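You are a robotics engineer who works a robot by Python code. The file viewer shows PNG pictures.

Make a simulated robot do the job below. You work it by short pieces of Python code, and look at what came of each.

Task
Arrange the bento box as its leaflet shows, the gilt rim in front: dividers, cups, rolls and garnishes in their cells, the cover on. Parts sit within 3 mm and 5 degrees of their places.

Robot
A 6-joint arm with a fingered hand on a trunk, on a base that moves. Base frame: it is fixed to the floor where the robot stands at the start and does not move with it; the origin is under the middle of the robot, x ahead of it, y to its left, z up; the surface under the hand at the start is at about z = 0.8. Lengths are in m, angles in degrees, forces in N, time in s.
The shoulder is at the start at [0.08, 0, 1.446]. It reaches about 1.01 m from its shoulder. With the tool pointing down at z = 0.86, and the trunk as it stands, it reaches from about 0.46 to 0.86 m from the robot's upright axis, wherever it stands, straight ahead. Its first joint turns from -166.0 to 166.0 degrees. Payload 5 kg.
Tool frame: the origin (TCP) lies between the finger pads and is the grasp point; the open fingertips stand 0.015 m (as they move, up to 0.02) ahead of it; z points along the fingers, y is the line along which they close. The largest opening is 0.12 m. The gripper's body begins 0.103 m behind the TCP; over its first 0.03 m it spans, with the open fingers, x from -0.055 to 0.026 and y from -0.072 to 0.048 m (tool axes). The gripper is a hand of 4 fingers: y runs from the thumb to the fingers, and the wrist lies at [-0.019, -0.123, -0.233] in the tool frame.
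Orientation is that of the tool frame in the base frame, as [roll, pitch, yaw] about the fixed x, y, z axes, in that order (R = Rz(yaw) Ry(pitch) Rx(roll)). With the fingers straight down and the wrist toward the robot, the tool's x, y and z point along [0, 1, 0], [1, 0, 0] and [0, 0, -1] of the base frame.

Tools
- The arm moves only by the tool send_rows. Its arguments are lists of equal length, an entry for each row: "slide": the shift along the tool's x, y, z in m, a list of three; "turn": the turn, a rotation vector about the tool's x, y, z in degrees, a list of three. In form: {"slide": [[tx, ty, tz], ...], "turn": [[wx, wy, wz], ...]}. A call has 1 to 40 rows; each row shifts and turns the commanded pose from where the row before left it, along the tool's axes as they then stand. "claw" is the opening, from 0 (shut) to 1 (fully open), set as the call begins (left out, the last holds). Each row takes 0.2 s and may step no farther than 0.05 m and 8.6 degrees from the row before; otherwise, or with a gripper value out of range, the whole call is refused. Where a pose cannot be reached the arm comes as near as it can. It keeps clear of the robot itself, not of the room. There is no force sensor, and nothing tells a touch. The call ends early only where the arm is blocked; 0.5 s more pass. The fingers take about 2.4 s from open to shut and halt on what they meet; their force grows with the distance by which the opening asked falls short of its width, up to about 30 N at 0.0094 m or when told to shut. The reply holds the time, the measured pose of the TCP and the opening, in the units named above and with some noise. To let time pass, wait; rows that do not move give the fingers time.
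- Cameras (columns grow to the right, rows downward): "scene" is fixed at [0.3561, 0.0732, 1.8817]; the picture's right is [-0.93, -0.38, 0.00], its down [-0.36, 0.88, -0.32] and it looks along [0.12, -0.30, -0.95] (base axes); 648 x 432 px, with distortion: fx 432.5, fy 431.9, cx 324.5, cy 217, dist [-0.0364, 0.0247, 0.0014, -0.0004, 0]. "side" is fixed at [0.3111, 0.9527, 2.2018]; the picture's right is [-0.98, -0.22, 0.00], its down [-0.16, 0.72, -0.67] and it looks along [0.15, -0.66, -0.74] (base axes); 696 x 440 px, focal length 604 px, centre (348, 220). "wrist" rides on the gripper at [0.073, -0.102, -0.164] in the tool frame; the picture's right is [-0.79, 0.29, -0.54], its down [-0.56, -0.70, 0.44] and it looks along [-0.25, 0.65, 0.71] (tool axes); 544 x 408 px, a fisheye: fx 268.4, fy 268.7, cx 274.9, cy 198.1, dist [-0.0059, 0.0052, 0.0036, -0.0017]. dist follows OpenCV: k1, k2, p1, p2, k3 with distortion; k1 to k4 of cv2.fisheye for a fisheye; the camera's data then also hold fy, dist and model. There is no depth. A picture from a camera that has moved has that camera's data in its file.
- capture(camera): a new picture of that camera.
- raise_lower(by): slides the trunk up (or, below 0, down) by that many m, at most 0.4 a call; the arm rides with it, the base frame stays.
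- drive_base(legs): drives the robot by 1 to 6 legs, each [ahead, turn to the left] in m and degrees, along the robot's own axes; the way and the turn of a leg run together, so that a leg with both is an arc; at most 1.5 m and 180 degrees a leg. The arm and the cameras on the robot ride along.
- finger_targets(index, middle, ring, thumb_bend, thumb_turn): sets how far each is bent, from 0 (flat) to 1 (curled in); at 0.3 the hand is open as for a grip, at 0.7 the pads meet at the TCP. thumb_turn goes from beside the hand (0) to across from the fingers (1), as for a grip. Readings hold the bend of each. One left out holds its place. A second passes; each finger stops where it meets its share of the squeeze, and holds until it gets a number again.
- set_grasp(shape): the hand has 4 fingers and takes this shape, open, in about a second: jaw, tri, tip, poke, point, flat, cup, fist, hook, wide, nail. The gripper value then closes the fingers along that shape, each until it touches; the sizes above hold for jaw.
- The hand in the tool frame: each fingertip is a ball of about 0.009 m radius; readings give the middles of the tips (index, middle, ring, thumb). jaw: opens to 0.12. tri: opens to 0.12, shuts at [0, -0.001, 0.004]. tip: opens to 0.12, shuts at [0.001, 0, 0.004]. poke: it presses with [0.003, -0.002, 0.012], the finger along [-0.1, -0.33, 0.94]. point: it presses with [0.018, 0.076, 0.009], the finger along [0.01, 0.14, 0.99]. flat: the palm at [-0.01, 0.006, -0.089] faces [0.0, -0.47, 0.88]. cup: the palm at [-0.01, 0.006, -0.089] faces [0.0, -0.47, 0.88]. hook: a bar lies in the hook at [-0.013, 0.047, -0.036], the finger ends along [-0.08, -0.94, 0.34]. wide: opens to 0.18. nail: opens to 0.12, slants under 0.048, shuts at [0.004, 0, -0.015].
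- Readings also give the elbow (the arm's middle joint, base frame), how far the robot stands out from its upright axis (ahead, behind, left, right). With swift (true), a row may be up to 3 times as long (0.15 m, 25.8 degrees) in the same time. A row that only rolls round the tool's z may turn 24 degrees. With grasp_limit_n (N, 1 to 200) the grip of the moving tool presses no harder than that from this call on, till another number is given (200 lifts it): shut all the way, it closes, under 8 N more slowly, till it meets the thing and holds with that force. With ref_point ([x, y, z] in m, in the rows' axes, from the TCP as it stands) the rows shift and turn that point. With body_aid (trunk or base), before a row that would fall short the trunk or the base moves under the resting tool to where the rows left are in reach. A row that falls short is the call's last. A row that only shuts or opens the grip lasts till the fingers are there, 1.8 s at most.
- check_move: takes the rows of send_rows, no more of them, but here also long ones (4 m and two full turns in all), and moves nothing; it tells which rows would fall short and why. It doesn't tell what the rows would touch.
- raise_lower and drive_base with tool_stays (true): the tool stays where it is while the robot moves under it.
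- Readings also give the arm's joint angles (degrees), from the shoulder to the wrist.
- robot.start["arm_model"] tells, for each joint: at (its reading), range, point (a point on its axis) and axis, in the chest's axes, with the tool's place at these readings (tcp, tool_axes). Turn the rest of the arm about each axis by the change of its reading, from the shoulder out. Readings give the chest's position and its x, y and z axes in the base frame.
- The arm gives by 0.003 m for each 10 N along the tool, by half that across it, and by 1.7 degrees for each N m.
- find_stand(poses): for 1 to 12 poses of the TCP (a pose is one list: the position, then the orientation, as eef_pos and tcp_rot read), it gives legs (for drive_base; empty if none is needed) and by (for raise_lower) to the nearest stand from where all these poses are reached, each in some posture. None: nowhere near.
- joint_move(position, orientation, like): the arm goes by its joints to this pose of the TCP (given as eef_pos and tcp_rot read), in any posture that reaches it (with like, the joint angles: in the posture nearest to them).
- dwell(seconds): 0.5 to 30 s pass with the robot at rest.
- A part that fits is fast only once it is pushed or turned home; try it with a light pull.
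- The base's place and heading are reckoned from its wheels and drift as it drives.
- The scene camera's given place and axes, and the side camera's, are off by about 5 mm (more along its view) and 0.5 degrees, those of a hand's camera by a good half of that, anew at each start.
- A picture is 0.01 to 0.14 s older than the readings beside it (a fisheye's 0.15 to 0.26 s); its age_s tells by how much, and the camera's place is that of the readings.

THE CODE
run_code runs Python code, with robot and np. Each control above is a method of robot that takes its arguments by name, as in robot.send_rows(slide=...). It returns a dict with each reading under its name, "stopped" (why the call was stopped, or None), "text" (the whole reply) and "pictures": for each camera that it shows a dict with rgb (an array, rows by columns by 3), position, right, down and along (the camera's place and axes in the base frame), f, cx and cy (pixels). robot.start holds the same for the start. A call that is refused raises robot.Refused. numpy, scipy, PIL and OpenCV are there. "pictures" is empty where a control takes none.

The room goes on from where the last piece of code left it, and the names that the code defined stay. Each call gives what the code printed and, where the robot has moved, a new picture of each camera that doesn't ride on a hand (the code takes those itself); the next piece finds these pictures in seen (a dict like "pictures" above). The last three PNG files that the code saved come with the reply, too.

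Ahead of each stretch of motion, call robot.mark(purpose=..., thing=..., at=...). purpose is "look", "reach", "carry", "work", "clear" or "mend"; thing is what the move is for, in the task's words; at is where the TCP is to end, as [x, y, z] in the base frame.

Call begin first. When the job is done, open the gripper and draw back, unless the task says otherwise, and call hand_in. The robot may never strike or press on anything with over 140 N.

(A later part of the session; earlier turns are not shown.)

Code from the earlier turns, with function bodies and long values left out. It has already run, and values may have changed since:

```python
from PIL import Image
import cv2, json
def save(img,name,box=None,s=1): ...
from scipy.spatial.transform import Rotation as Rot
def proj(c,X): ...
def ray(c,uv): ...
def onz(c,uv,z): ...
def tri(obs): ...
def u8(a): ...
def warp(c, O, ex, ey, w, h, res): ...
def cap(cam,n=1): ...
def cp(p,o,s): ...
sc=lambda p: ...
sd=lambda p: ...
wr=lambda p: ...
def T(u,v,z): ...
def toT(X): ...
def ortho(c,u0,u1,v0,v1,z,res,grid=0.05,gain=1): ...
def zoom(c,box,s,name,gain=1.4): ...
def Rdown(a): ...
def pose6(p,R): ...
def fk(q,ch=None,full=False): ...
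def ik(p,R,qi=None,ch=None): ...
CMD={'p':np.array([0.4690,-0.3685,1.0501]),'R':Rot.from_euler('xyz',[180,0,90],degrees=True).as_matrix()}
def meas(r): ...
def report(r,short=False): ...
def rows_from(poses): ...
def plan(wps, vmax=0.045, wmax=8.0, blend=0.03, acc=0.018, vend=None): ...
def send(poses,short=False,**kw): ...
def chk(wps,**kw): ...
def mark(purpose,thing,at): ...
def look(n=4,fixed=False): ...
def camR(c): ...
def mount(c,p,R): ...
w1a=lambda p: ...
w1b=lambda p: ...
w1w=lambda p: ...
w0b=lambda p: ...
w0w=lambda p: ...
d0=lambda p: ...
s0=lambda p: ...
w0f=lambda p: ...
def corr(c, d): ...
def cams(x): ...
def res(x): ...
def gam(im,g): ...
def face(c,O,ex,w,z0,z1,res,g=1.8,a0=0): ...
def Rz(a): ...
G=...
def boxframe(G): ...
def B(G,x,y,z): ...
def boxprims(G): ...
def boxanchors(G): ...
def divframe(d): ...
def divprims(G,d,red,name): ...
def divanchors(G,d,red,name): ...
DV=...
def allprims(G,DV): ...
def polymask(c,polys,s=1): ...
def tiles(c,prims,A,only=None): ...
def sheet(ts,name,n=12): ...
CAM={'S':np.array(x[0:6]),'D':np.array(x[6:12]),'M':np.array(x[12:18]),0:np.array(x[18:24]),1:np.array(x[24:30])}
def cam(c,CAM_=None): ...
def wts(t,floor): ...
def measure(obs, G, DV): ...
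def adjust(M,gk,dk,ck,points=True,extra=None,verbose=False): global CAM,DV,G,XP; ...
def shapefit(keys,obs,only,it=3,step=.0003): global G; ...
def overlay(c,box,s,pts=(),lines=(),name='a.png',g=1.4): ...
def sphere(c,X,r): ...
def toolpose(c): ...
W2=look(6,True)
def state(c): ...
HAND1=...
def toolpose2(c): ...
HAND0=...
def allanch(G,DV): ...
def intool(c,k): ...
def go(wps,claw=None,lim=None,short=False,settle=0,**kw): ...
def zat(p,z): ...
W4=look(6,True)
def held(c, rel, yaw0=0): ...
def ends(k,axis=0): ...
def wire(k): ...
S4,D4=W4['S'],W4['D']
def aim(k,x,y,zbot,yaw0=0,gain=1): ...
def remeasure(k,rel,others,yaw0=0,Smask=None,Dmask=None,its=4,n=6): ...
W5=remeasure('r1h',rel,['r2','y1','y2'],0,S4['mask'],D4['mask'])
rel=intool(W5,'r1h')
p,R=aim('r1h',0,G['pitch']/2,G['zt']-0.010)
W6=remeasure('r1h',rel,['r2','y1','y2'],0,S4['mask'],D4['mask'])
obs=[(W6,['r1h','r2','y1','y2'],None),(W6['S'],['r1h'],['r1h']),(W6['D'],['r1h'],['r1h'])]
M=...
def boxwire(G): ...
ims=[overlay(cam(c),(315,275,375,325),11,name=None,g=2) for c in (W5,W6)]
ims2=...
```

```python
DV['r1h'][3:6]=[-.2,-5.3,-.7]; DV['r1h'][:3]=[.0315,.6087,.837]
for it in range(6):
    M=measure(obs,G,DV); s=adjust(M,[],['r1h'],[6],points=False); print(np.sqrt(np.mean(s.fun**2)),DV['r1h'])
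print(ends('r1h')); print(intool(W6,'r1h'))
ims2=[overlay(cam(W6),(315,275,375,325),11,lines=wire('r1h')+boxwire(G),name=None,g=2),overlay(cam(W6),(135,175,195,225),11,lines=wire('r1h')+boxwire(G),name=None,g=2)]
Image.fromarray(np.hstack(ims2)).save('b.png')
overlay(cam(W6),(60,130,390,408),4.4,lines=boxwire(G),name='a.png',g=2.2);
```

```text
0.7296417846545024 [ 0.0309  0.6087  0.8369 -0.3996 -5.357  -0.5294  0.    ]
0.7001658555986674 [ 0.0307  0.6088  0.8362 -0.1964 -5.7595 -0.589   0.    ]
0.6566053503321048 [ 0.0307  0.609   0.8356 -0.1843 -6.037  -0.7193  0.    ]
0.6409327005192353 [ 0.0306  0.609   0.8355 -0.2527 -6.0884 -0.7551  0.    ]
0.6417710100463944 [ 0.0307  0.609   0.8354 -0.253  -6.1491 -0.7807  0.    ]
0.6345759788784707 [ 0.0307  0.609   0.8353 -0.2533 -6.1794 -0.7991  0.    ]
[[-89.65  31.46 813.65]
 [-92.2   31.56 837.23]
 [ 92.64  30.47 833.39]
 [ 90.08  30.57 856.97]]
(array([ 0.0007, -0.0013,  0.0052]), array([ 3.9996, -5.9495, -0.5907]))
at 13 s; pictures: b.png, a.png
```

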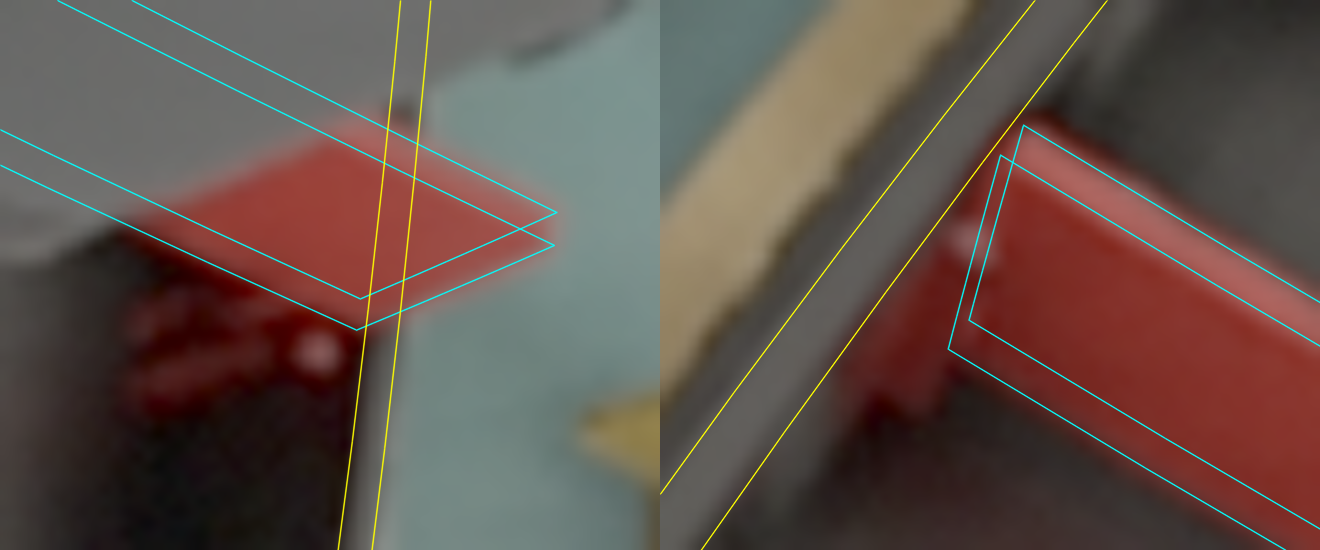

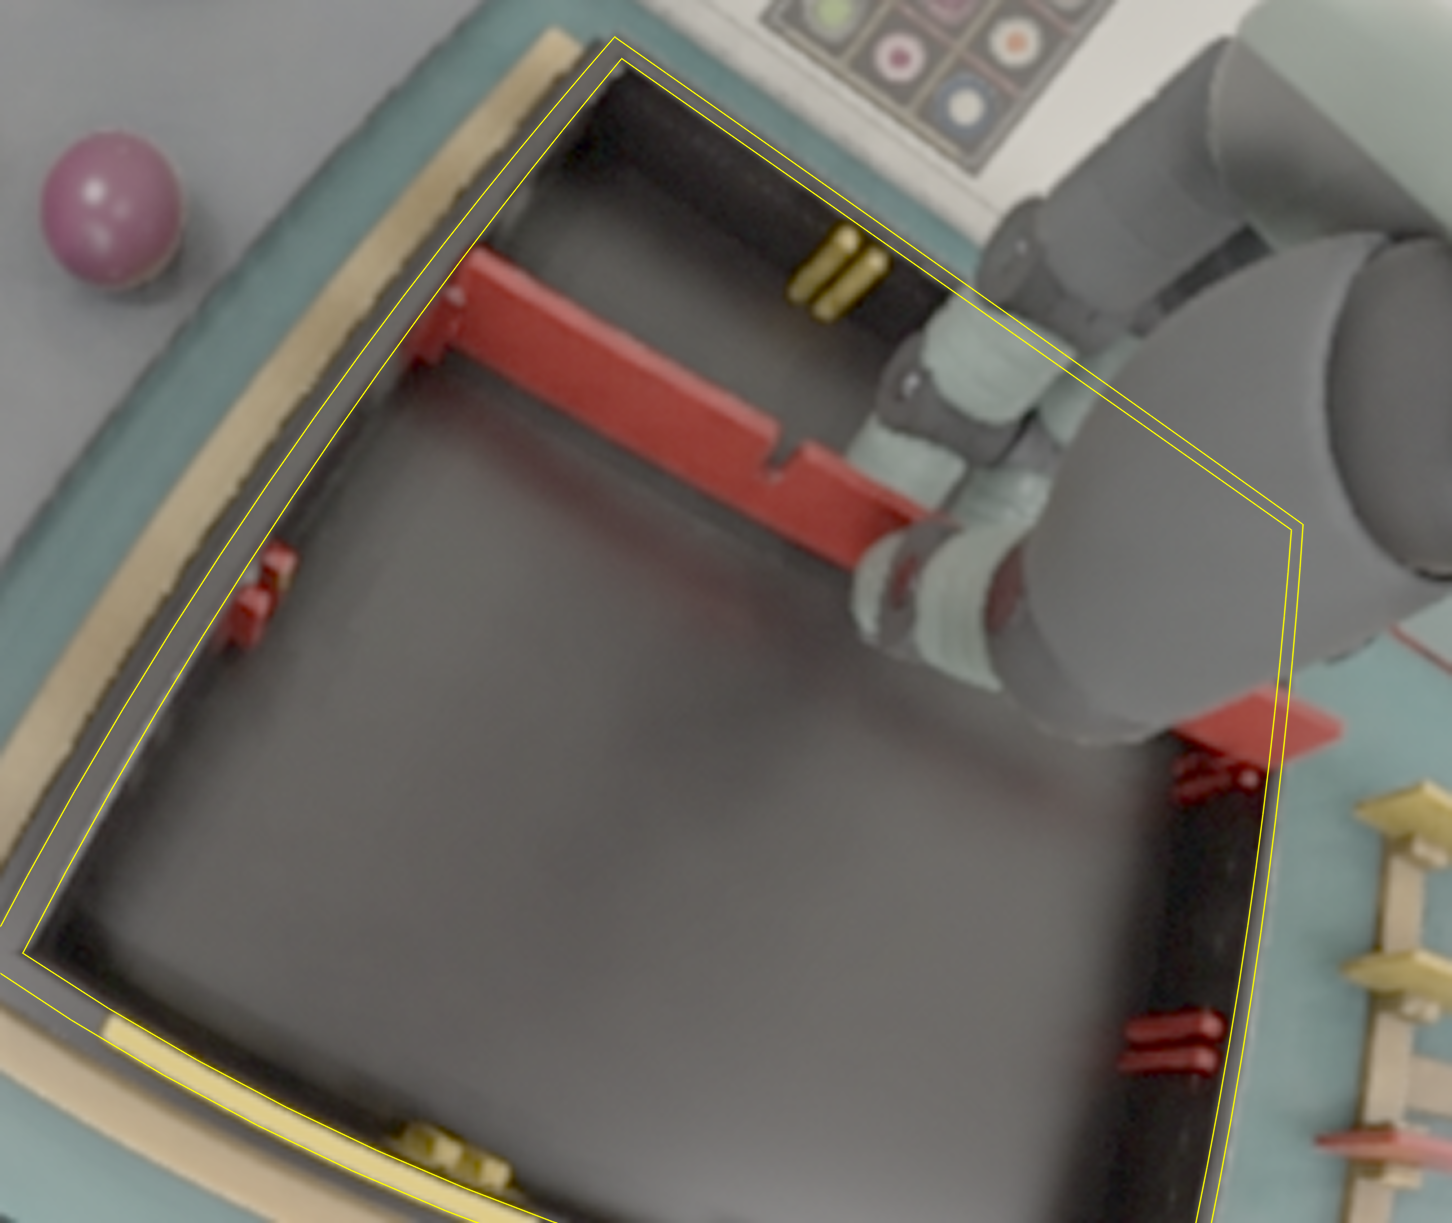

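```python
def aim2(k,x,y,zbot,yaw0=0,pitch=0):
    # pitch>0: the divider's +x end is higher
    Rc,tc=divframe(DV[k]); Rb,tb=boxframe(G); Rd=Rb@Rz(yaw0)@Rot.from_euler('y',-pitch,degrees=True).as_matrix(); td=B(G,x,y,zbot+G['Hh']/2)
    dR=Rd@Rc.T
    return td+dR@(CMD['p']-tc),dR@CMD['R']
rel=intool(W6,'r1h')
p,R=aim2('r1h',-0.0013,0.0309,0.8343-0.0032,0,2.0); print(toT(p-CMD['p']))
mark('mend','red divider',p)
r=go([(p,R)],vmax=.004,wmax=1.5,acc=.002,settle=1)
W7=remeasure('r1h',rel,['r2','y1','y2'],0,S4['mask'],D4['mask'],its=7)
def endview(c,k,name='b.png'):
    cc=cam(c); R,t=divframe(DV[k]); ims=[]
    for s in (-1,1):
        q=np.round(proj(cc,R@[s*G['L']/2,0,0]+t)).astype(int); bx=(q[0]-30,q[1]-25,q[0]+30,q[1]+25)
        if bx[1]<0 or bx[3]>408 or bx[0]<0: continue
        ims.append(np.vstack([overlay(cc,bx,9,name=None,g=2),overlay(cc,bx,9,lines=wire(k)+boxwire(G),name=None,g=2)]))
    Image.fromarray(np.hstack(ims)).save(name)
endview(W7,'r1h')
```

```text
[-0.0011 -0.0001  0.0075]
t 14.2 stop None | T [0.0312 0.6107 0.8492] err(mm) [ 0.2 -0.5  0.8] rot err [-0.13  0.18 -0.18] gap 0.0 chest z 1.4461
   tips [[0.0112, 0.0084, 0.0047], [-0.0115, 0.0079, 0.004], [-0.0332, -0.0049, -0.0778], [-0.0003, -0.0089, 0.0036]] q [34.5, 3.8, 0.0, 97.4, 13.1, -61.7, -13.3]
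rms 0.7839591274524 [ 0.0296  0.6086  0.8422 -0.4401  0.5371 -0.495   0.    ] [-3.3055  0.2528  1.6058 -2.5667  1.5279 -3.7008]
[[-92.67  30.53 831.15]
 [-92.45  30.72 854.86]
 [ 90.68  30.47 829.44]
 [ 90.9   30.65 853.15]]
(array([ 0.0012, -0.0017,  0.0047]), array([ 4.4199, -3.1875, -0.3771]))
at 14 s; pictures: scene, side, b.png
```

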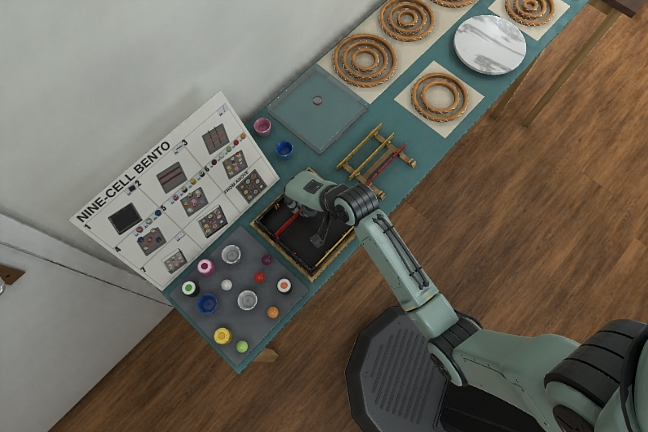

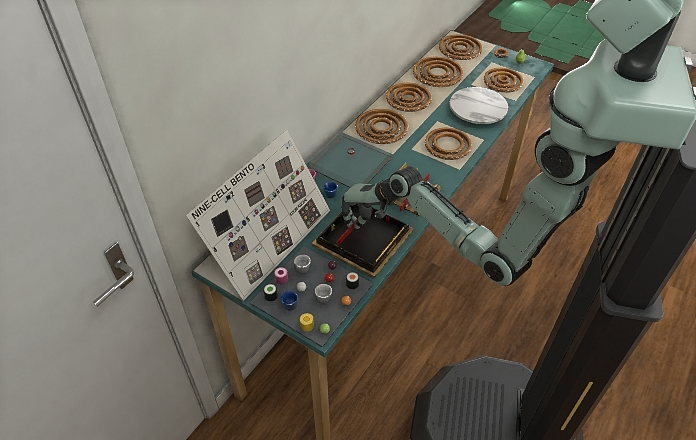

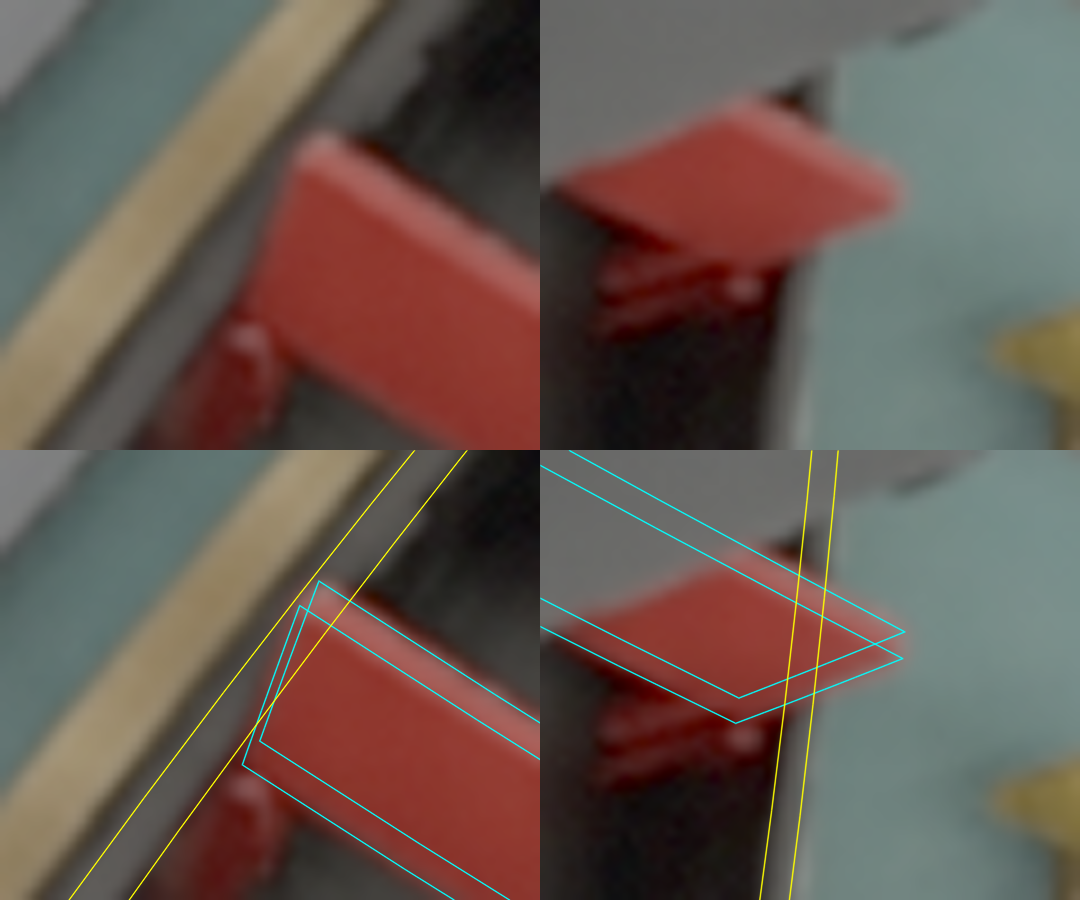

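```python
rel=intool(W7,'r1h')
p,R=aim2('r1h',-0.0005,0.0309,G['zf']-0.0005,0,0); print(toT(p-CMD['p']))
mark('carry','red divider',p)
r=go([(zat(p,CMD['p'][2]-.002),R),(p,R)],vmax=.005,wmax=1.5,acc=.003,blend=.001,settle=1)
W8=remeasure('r1h',rel,['r2','y1','y2'],0,S4['mask'],D4['mask'],its=7); endview(W8,'r1h')
```

```text
[ 0.0003  0.0003 -0.0208]
t 15.8 stop None | T [0.0301 0.6104 0.8276] err(mm) [-1.2 -1.1  0. ] rot err [ 0.22 -0.09 -0.25] gap 0.0 chest z 1.4461
   tips [[0.0112, 0.0084, 0.0047], [-0.0115, 0.0079, 0.004], [-0.0332, -0.0049, -0.0778], [-0.0003, -0.0089, 0.0036]] q [34.0, 3.2, 0.0, 94.4, 12.9, -57.4, -14.1]
rms 0.8486062556711295 [ 0.0295  0.6099  0.8207 -0.0785  1.5502  0.3955  0.    ] [ 1.8836  1.2408  0.7411 -0.9621 -1.9675  2.871 ]
[[-92.94  30.41 811.33]
 [-92.29  30.45 835.04]
 [ 90.33  33.19 806.37]
 [ 90.97  33.23 830.08]]
(array([ 0.001 , -0.001 ,  0.0059]), array([ 4.8488, -2.1765, -1.1966]))
at 16 s; pictures: scene, side, b.png
```

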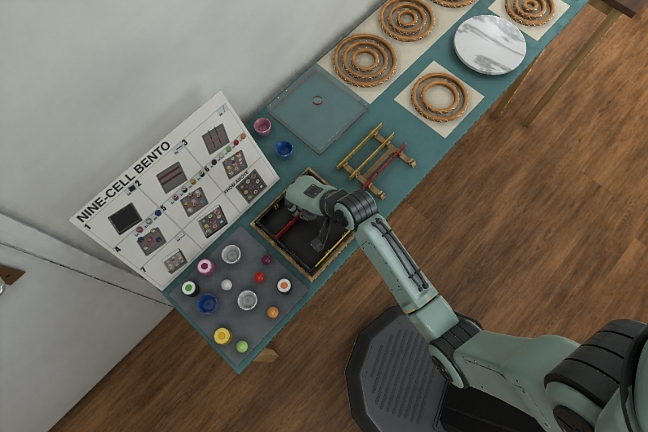

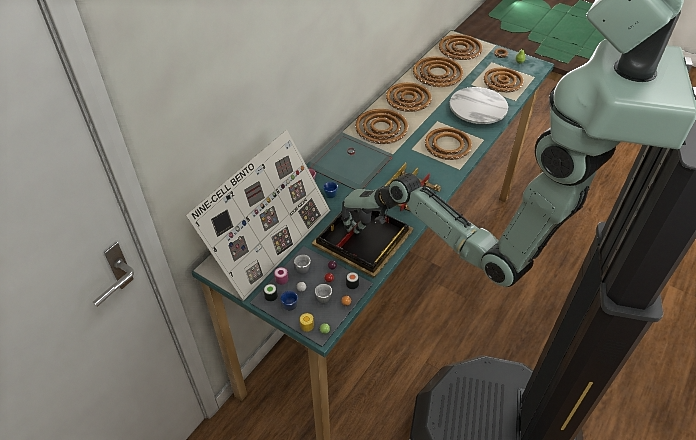

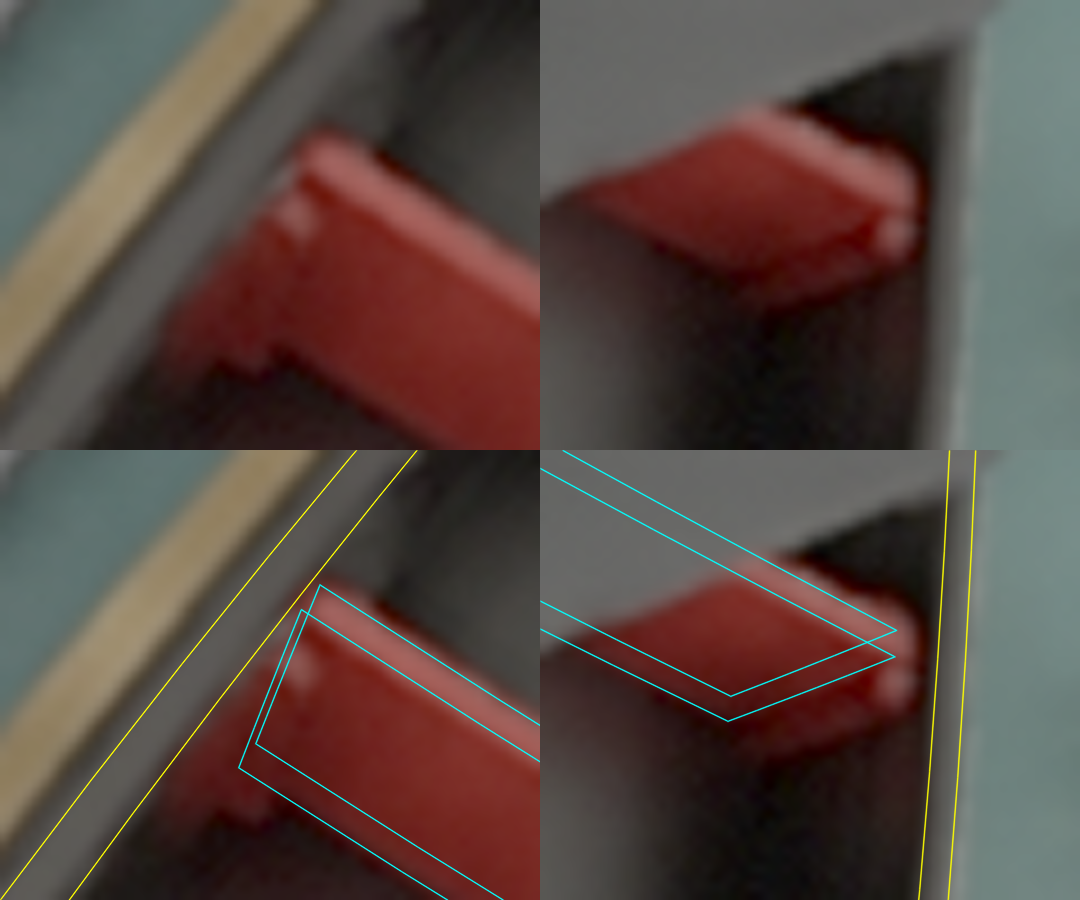

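```python
def seated(x,y,yaw0): return np.r_[toT(B(G,x,y,G['zf']+G['Hh']/2)),0,0,G['bth'],yaw0]
DV['r1h']=seated(0,G['pitch']/2,0)
obs=[(W8,['r1h','r2','y1','y2'],None),(W8['S'],['r1h'],['r1h']),(W8['D'],['r1h'],['r1h'])]
for it in range(4):
    M=measure(obs,G,DV); s=adjust(M,[],['r1h'],[8],points=False); print(np.sqrt(np.mean(s.fun**2)),DV['r1h'])
print(ends('r1h')); print(intool(W8,'r1h'),CAM[8]); endview(W8,'r1h')
sheet({**{k:v for k,v in M[0][4].items() if k[:2] not in('y1','y2')},**{'S'+k:v for k,v in M[1][4].items()},**{'D'+k:v for k,v in M[2][4].items()}},'a.png',13)
```

```text
0.8776168960918886 [ 0.0301  0.6095  0.821  -0.0735 -0.0412 -0.5929  0.    ]
0.8440119557712076 [ 0.0299  0.6095  0.8208 -1.504   0.2856 -0.4229  0.    ]
0.816490590022529 [ 0.0298  0.6095  0.8209 -1.4415  0.5952 -0.1933  0.    ]
0.8355311025372354 [ 0.0298  0.6095  0.8209 -0.9895  0.6996 -0.1213  0.    ]
[[-92.48  30.74 810.17]
 [-92.19  31.16 833.88]
 [ 90.86  31.86 807.94]
 [ 91.15  32.27 831.65]]
(array([ 0.0008, -0.0013,  0.0056]), array([ 5.7466, -3.0328, -0.6796])) [ 1.7951  1.4131  0.7969 -0.9059 -1.794   2.6966]
at 16 s; pictures: b.png, a.png
```

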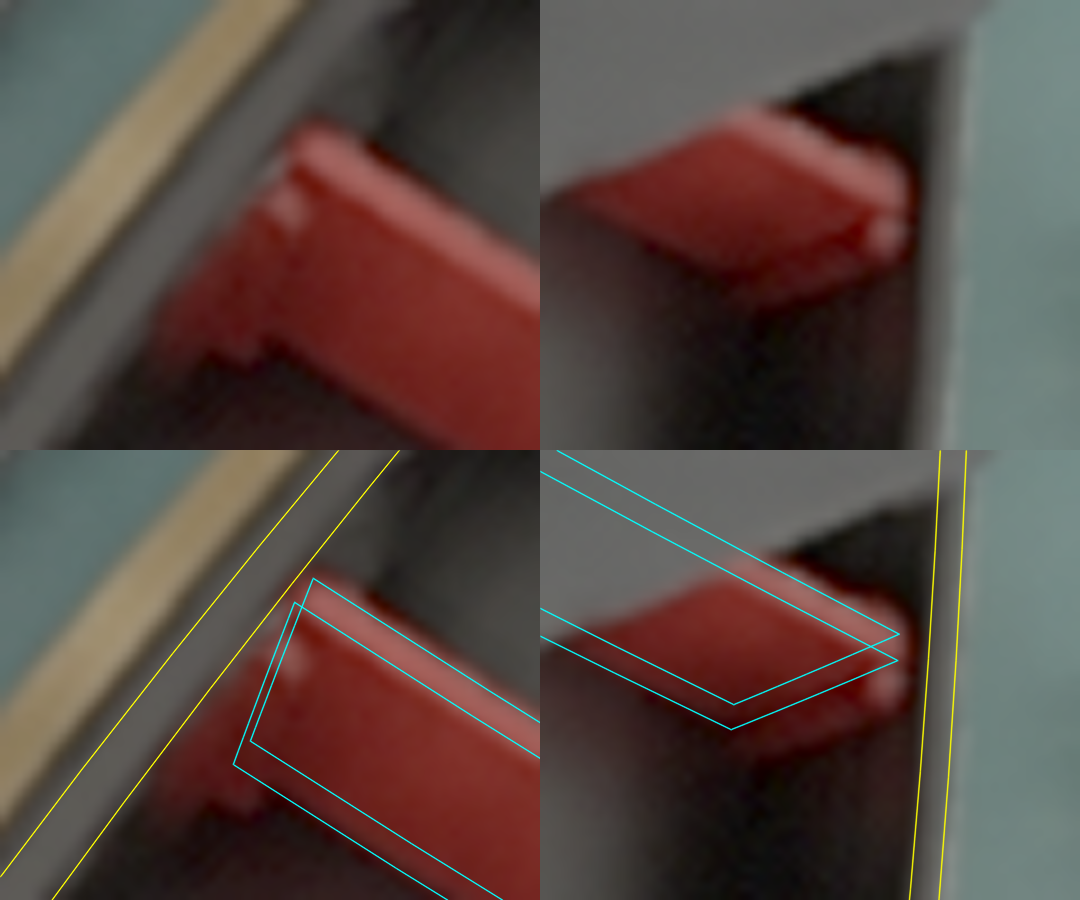

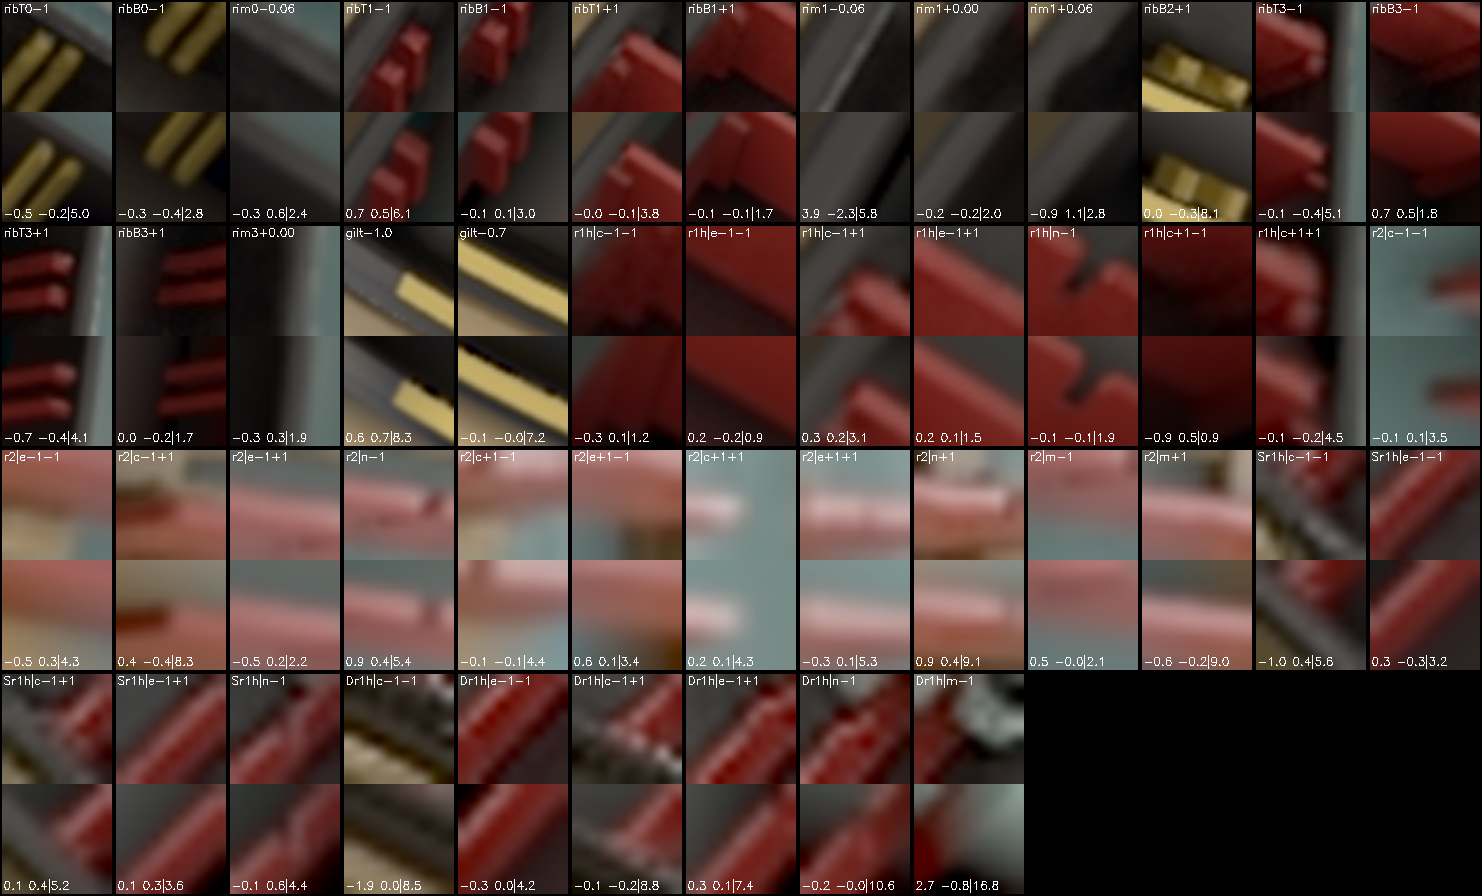

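```python
DV['r1s']=seated(0,G['pitch']/2,0)
REL=(np.array([0.001,-0.0015,0.0058]),np.array([3.8,0,-0.55]))
def graspof(k,rel=REL):
    d=DV[k].copy(); d[3:5]=0; Rd,td=divframe(d)
    R=Rd@np.diag([-1,1,-1])@Rot.from_rotvec(rel[1],degrees=True).as_matrix().T
    return td-R@rel[0],R
pg,Rg=graspof('r2'); pg=pg+T(0.0003,0.0008,0.0005); print(toT(pg),DV['r2'])
mark('clear','red divider',zat(CMD['p'],0.865))
r=send([(CMD['p'],CMD['R'])],claw=0.10)
mark('reach','second red divider',pg)
r=go([(zat(CMD['p'],0.872),CMD['R']),(zat(pg,0.872),Rg),(zat(pg,0.845),Rg)],vmax=.045,acc=.014,blend=.025,settle=1)
W9=look(6,True); W9['mask']=polymask(W9,[HAND1],2.5)*polymask(W9,[HAND0]); zoom(W9,(0,0,400,340),3.5,'w.png',1.6)
for it in range(3):
    M=measure([(W9,['r1s','r2','y1','y2'],['r2','y1','y2'])],G,DV); s=adjust(M,[],[],[9],points=False)
print(CAM[9],intool(W9,'r2'))
```

```text
[0.28   0.5382 0.8232] [ 0.2787  0.5363  0.8169  1.1074 -0.005  -0.5251]
t 17.3 stop None | T [0.0303 0.6107 0.8278] err(mm) [-1.  -0.8  0.2] rot err [ 0.22 -0.09 -0.25] gap 0.0128 chest z 1.4461
   tips [[0.0111, 0.0143, 0.0049], [-0.0116, 0.0146, 0.0055], [-0.0324, -0.0079, -0.0658], [-0.0002, -0.0163, 0.0029]] q [34.1, 3.3, 0.0, 94.4, 12.9, -57.5, -14.1]
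t 20.0 stop None | T [0.2819 0.5363 0.8457] err(mm) [ 1.9 -1.9  0.7] rot err [0.1  0.18 0.12] gap 0.0129 chest z 1.4461
   tips [[0.0111, 0.0143, 0.0049], [-0.0116, 0.0146, 0.0055], [-0.0328, -0.0086, -0.0647], [-0.0002, -0.0163, 0.0029]] q [66.5, 11.5, 0.0, 87.6, 29.2, -70.2, -47.3]
[-0.5956 -1.8874 -2.6411  0.6025 -0.224   0.3491] (array([ 0.0015, -0.0018,  0.029 ]), array([ 2.5769, -0.2195, -0.4699]))
at 20 s; pictures: scene, side, w.png
```

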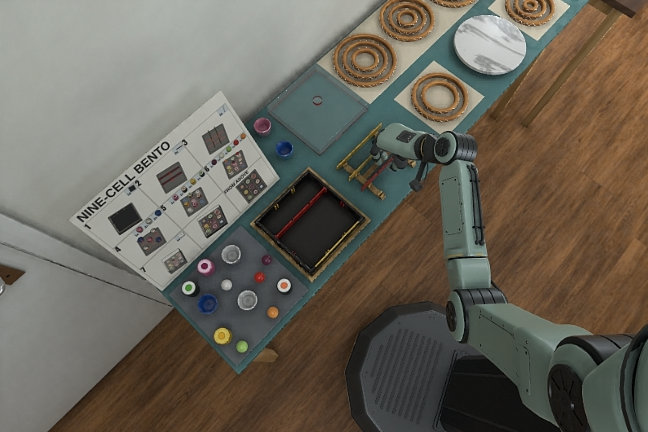

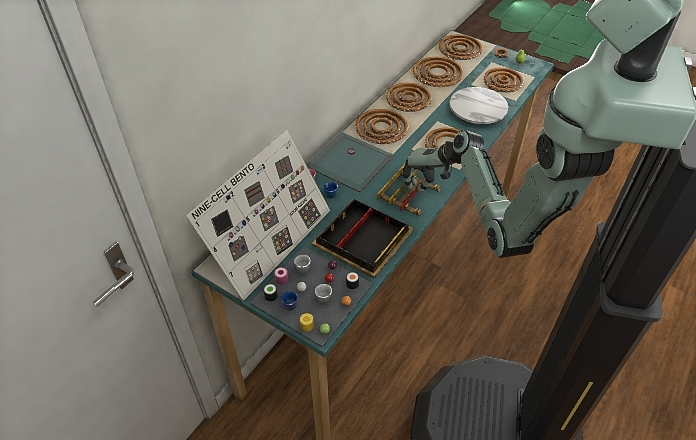

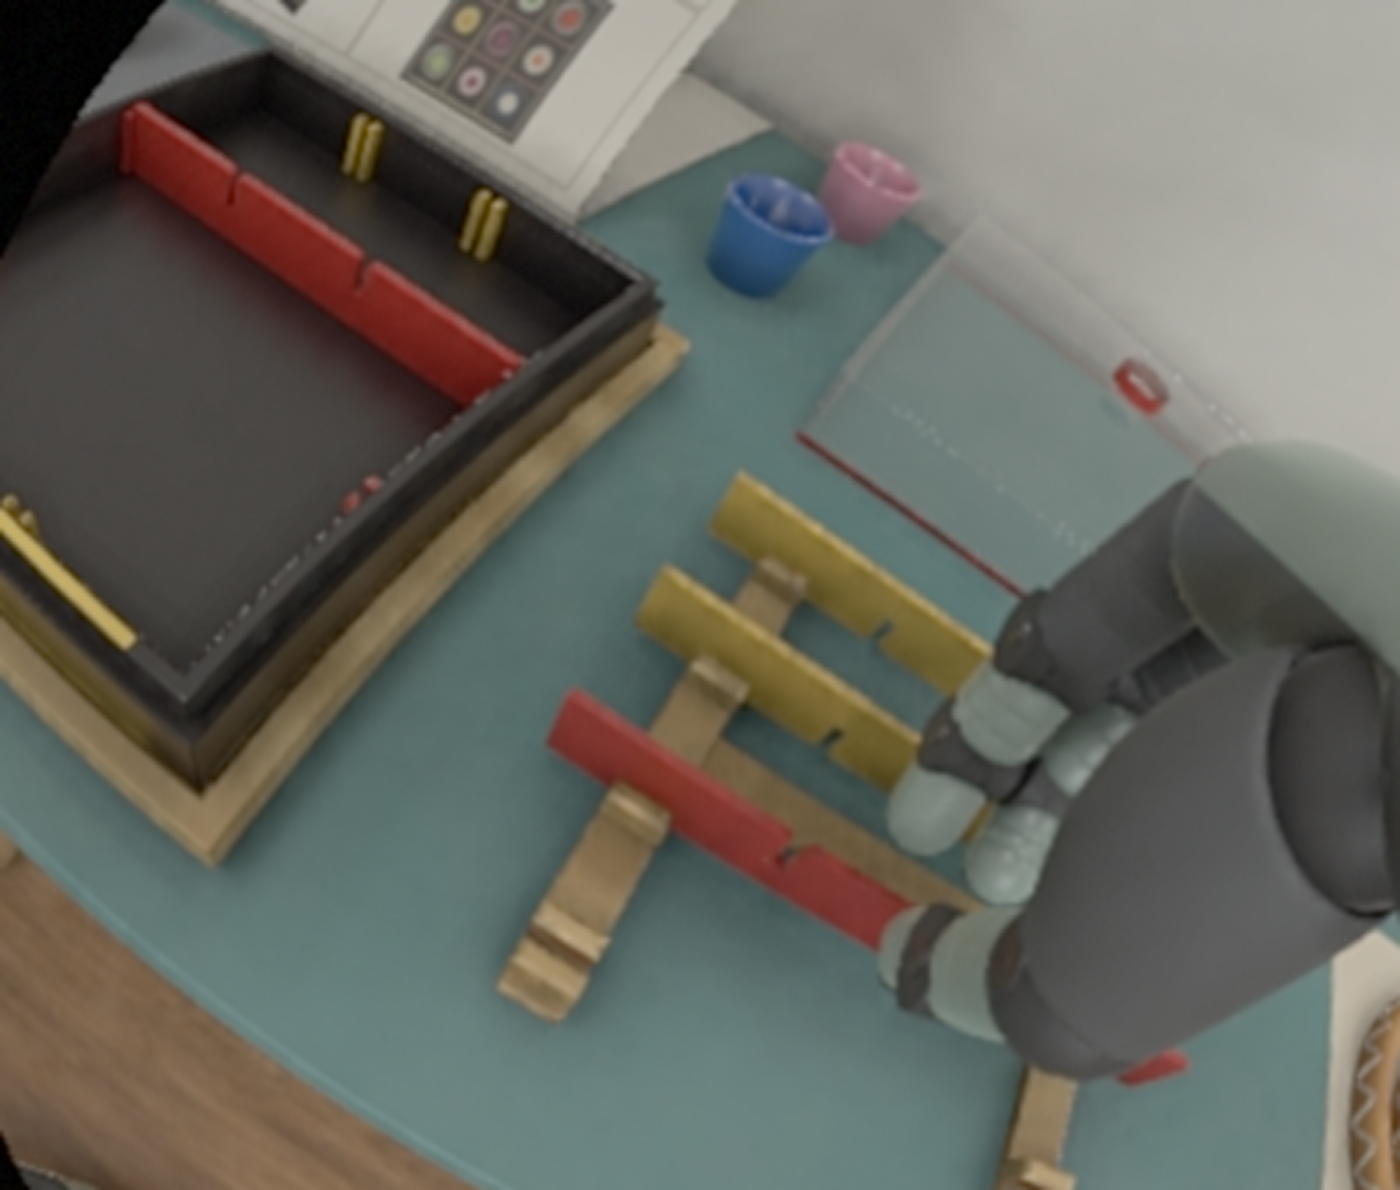

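```python
def boxshift(c,dk):
    global G
    G0=dict(G)
    for it in range(2):
        M=measure([(c['S'],dk,['rib','gilt']),(c['D'],dk,['rib','gilt'])],G,DV); adjust(M,['bu','bv','bth'],[],[],points=False)
    out=[(G['bu']-G0['bu'])*1000,(G['bv']-G0['bv'])*1000,G['bth']-G0['bth']]; G=G0; return np.round(out,2)
print(boxshift(W2,[]),boxshift(W9,['r1s']))
pg,Rg=graspof('r2'); p2,R2=toolpose2(W9); pc=pg+(CMD['p']-p2); print(toT(pc-CMD['p']))
r=go([(pc,CMD['R'])],vmax=.012,acc=.006)
```

```text
[-0.25  0.09  0.05] [-0.36  0.34  0.2 ]
[-0.0006  0.0012 -0.0232]
t 21.0 stop None | T [0.2803 0.5391 0.8226] err(mm) [ 0.8 -0.3  0.8] rot err [0.1  0.18 0.12] gap 0.0129 chest z 1.4461
   tips [[0.0111, 0.0143, 0.0049], [-0.0116, 0.0146, 0.0055], [-0.0328, -0.0086, -0.0647], [-0.0002, -0.0163, 0.0029]] q [66.1, 11.5, 0.0, 83.7, 29.8, -66.7, -48.9]
at 21 s; pictures: scene, side
```

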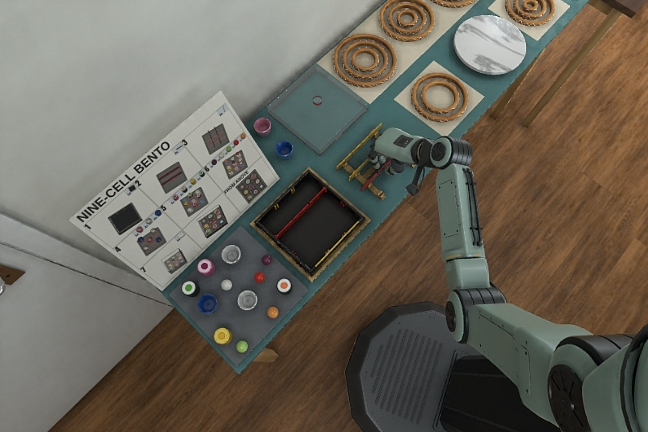

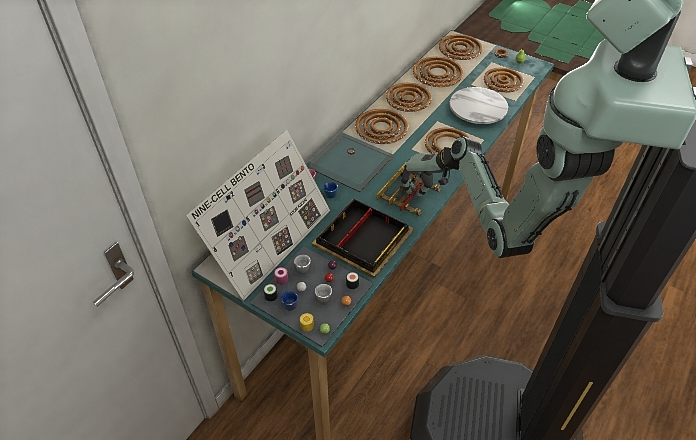

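```python
r=send([(CMD['p'],CMD['R'])],claw=0.0,grasp_limit_n=14)
def place_pose(rel,x,y,zbot,yaw0=0,pitch=0):
    Rb,tb=boxframe(G); Rd=Rb@Rz(yaw0)@Rot.from_euler('y',-pitch,degrees=True).as_matrix(); td=B(G,x,y,zbot+G['Hh']/2)
    R=Rd@np.diag([-1,1,-1])@Rot.from_rotvec(rel[1],degrees=True).as_matrix().T
    return td-R@rel[0],R
ph,Rh=place_pose(REL,0.0003,-G['pitch']/2,G['zt']+0.006,0,1.5); ph=ph+T(0,0.001,0.0005)
mark('carry','second red divider',zat(ph,0.828))
r=go([(zat(CMD['p'],0.884),CMD['R']),(zat(ph,0.884),Rh),(ph,Rh)],vmax=.04,acc=.012,blend=.025,settle=1)
W10=remeasure('r2h',REL,['r1s','y1','y2'],0,None,None,its=6); endview(W10,'r2h'); zoom(W10,(60,100,400,400),4,'w.png',1.8)
```

```text
t 22.1 stop None | T [0.2803 0.539  0.8224] err(mm) [ 0.9 -0.4  0.6] rot err [-0.1   0.18  0.02] gap 0.0004 chest z 1.4461
   tips [[0.0111, 0.0065, 0.0045], [-0.0109, 0.0081, 0.0036], [-0.0335, -0.0079, -0.0681], [0.0005, -0.0103, 0.0034]] q [66.1, 11.5, 0.0, 83.8, 29.8, -66.6, -48.9]
t 25.0 stop None | T [0.0293 0.5498 0.8577] err(mm) [-1.8  0.5 -0.4] rot err [-0.01 -0.02  0.07] gap 0.0004 chest z 1.4461
   tips [[0.0111, 0.0065, 0.0045], [-0.012, 0.0066, 0.0039], [-0.0339, -0.005, -0.0779], [0.0005, -0.0103, 0.0034]] q [32.8, -4.8, 0.0, 109.0, 6.5, -63.9, -12.1]
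rms 0.6938579115835697 [ 0.0309  0.5464  0.8541 -1.4837 -0.9293 -0.0445  0.    ] [-1.226   1.9207  1.3691 -0.2577  1.3793  1.0605]
[[-90.48 -32.68 840.73]
 [-90.87 -32.07 864.43]
 [ 92.85 -31.26 843.7 ]
 [ 92.46 -30.65 867.41]]
(array([-0.0003, -0.0026,  0.0017]), array([ 5.2863,  0.6891, -1.0857]))
at 25 s; pictures: scene, side, b.png, w.png
```

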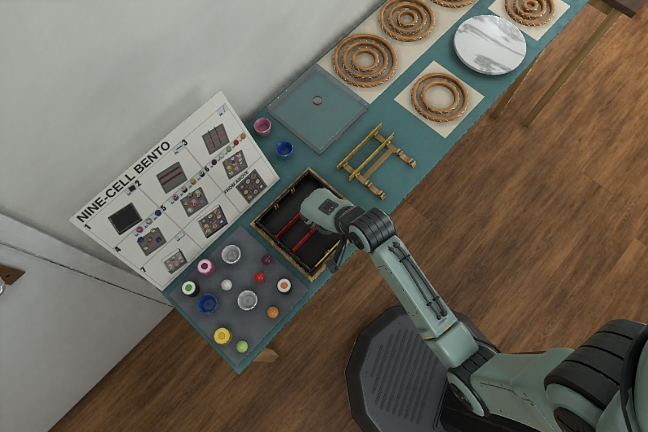

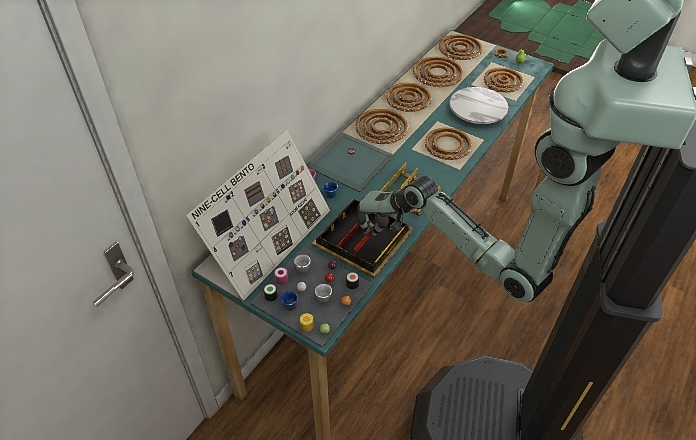

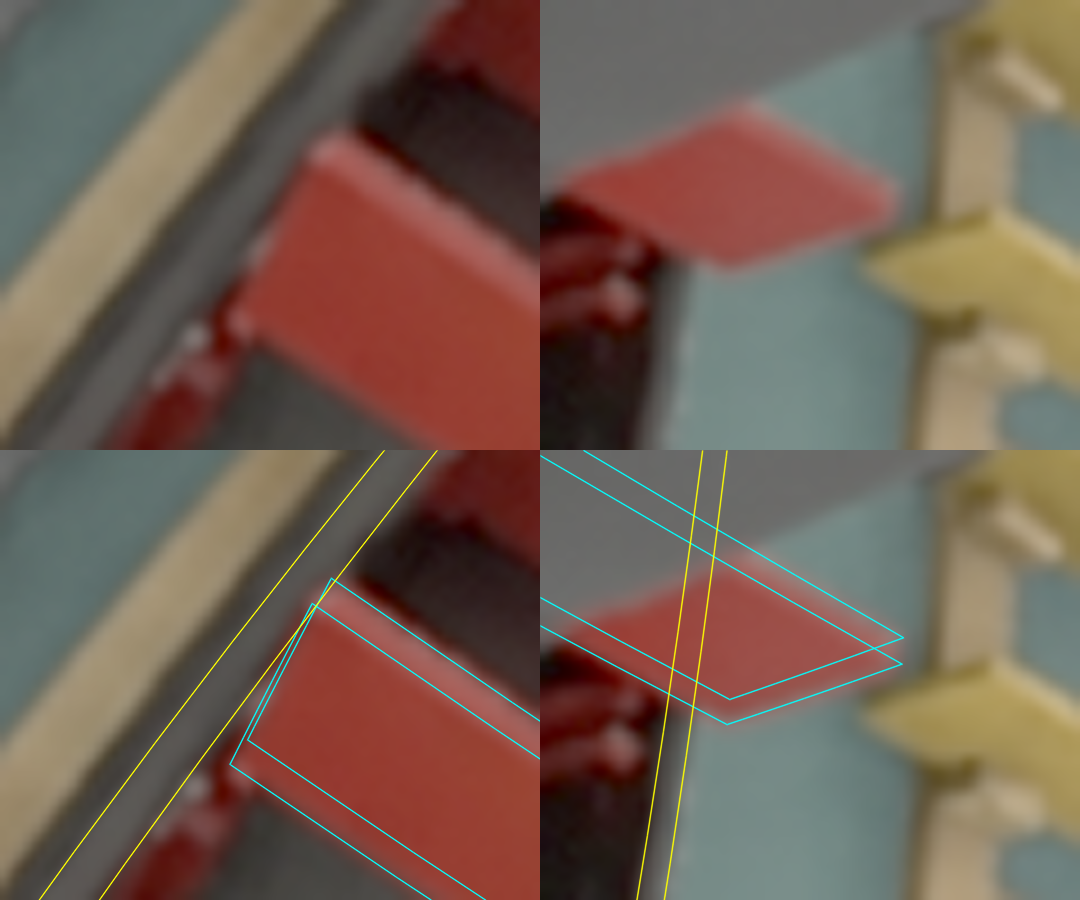

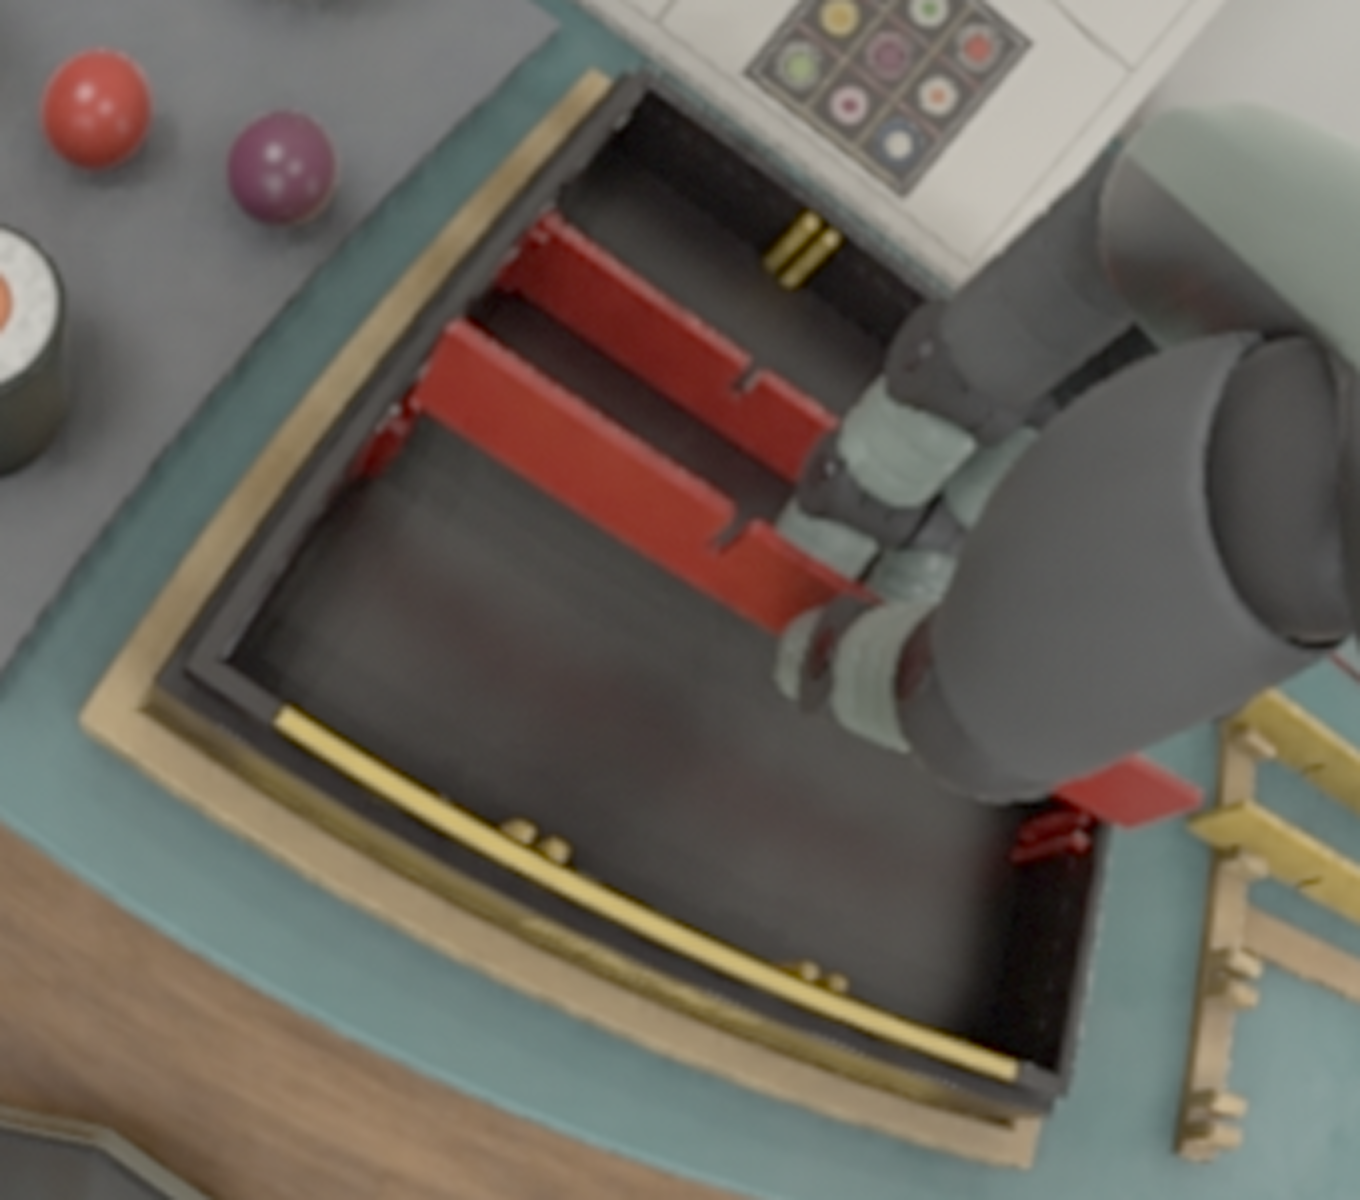

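```python
def handmask(c,w,pts):
    # hides the hand in a fixed camera: balls given in the tool frame
    p,R=toolpose2(w); cc=cam(c); m=np.ones(c['rgb'].shape[:2],np.float32)
    for a,b,r in pts:
        for t in np.linspace(0,1,10):
            X=p+R@((1-t)*np.array(a)+t*np.array(b)); q=proj(cc,X); rr=r/np.linalg.norm(X-cc['position'])*cc['f']
            cv2.circle(m,(int(round(q[0])),int(round(q[1]))),int(np.ceil(rr)),0,-1)
    q=w['last']['joint angles']; _,_,js=fk(q,np.array(w['last']['chest position']),True)
    for a,b,r in ((js[3],js[5],.06),(js[1],js[3],.07)):
        for t in np.linspace(0,1,20):
            X=(1-t)*a+t*b; q=proj(cc,X); rr=r/np.linalg.norm(X-cc['position'])*cc['f']; cv2.circle(m,(int(round(q[0])),int(round(q[1]))),int(np.ceil(rr)),0,-1)
    return m
HB=[((.011,.008,.004),(.011,.04,-.03),.012),((-.011,.008,.004),(-.011,.04,-.03),.012),((0,-.01,.003),(0,-.04,-.03),.013),((0,-.04,-.03),(0,-.05,-.11),.023),((.011,.04,-.03),(.011,.035,-.09),.014),((-.011,.04,-.03),(-.011,.035,-.09),.014),((-.035,.03,-.04),(-.035,.035,-.09),.014),((-.015,.01,-.11),(-.019,-.123,-.233),.05),((.073,-.102,-.164),(.02,-.1,-.2),.025)]
def refit(c,k,others,its=4,fixed=True):
    obs=[(c,[k]+others,['rib','rim','gilt',k]+[o for o in others if o.endswith('s')])]
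    if fixed:
        for key in 'SD': c[key]['mask']=handmask(c[key],c,HB); obs.append((c[key],[k]+others,['rib','gilt',k]+[o for o in others if o.endswith('s')]))
    for it in range(its):
        M=measure(obs,G,DV); s=adjust(M,['bu','bv','bth'] if fixed else [],[k],[c['id']],points=False)
    c['M']=M; print('rms',round(np.sqrt(np.mean(s.fun**2)),2),'box',[round(G[q],4) for q in ('bu','bv','bth')],DV[k],CAM[c['id']]); print(ends(k).tolist()); print(intool(c,k))
DV['r2h']=DV['r2h']; DV['r1s']=seated(0,G['pitch']/2,0)
refit(W10,'r2h',['r1s']); M=W10['M']
sheet({**M[0][4],**{'S'+k:v for k,v in M[1][4].items()},**{'D'+k:v for k,v in M[2][4].items()}},'a.png',13)
```

```text
rms 0.65 box [np.float64(0.0298), np.float64(0.5787), np.float64(-0.2412)] [ 0.0308  0.5472  0.8537 -1.6563 -1.1736 -0.0238  0.    ] [-1.2032  1.086   2.1854 -0.2955  0.8209 -0.2368]
[[-90.29, -32.16, 839.97], [-90.78, -31.48, 863.67], [93.03, -31.41, 843.72], [92.54, -30.73, 867.42]]
(array([-0.0004, -0.0024,  0.002 ]), array([ 5.3887,  0.4957, -1.0041]))
at 25 s; pictures: a.png
```

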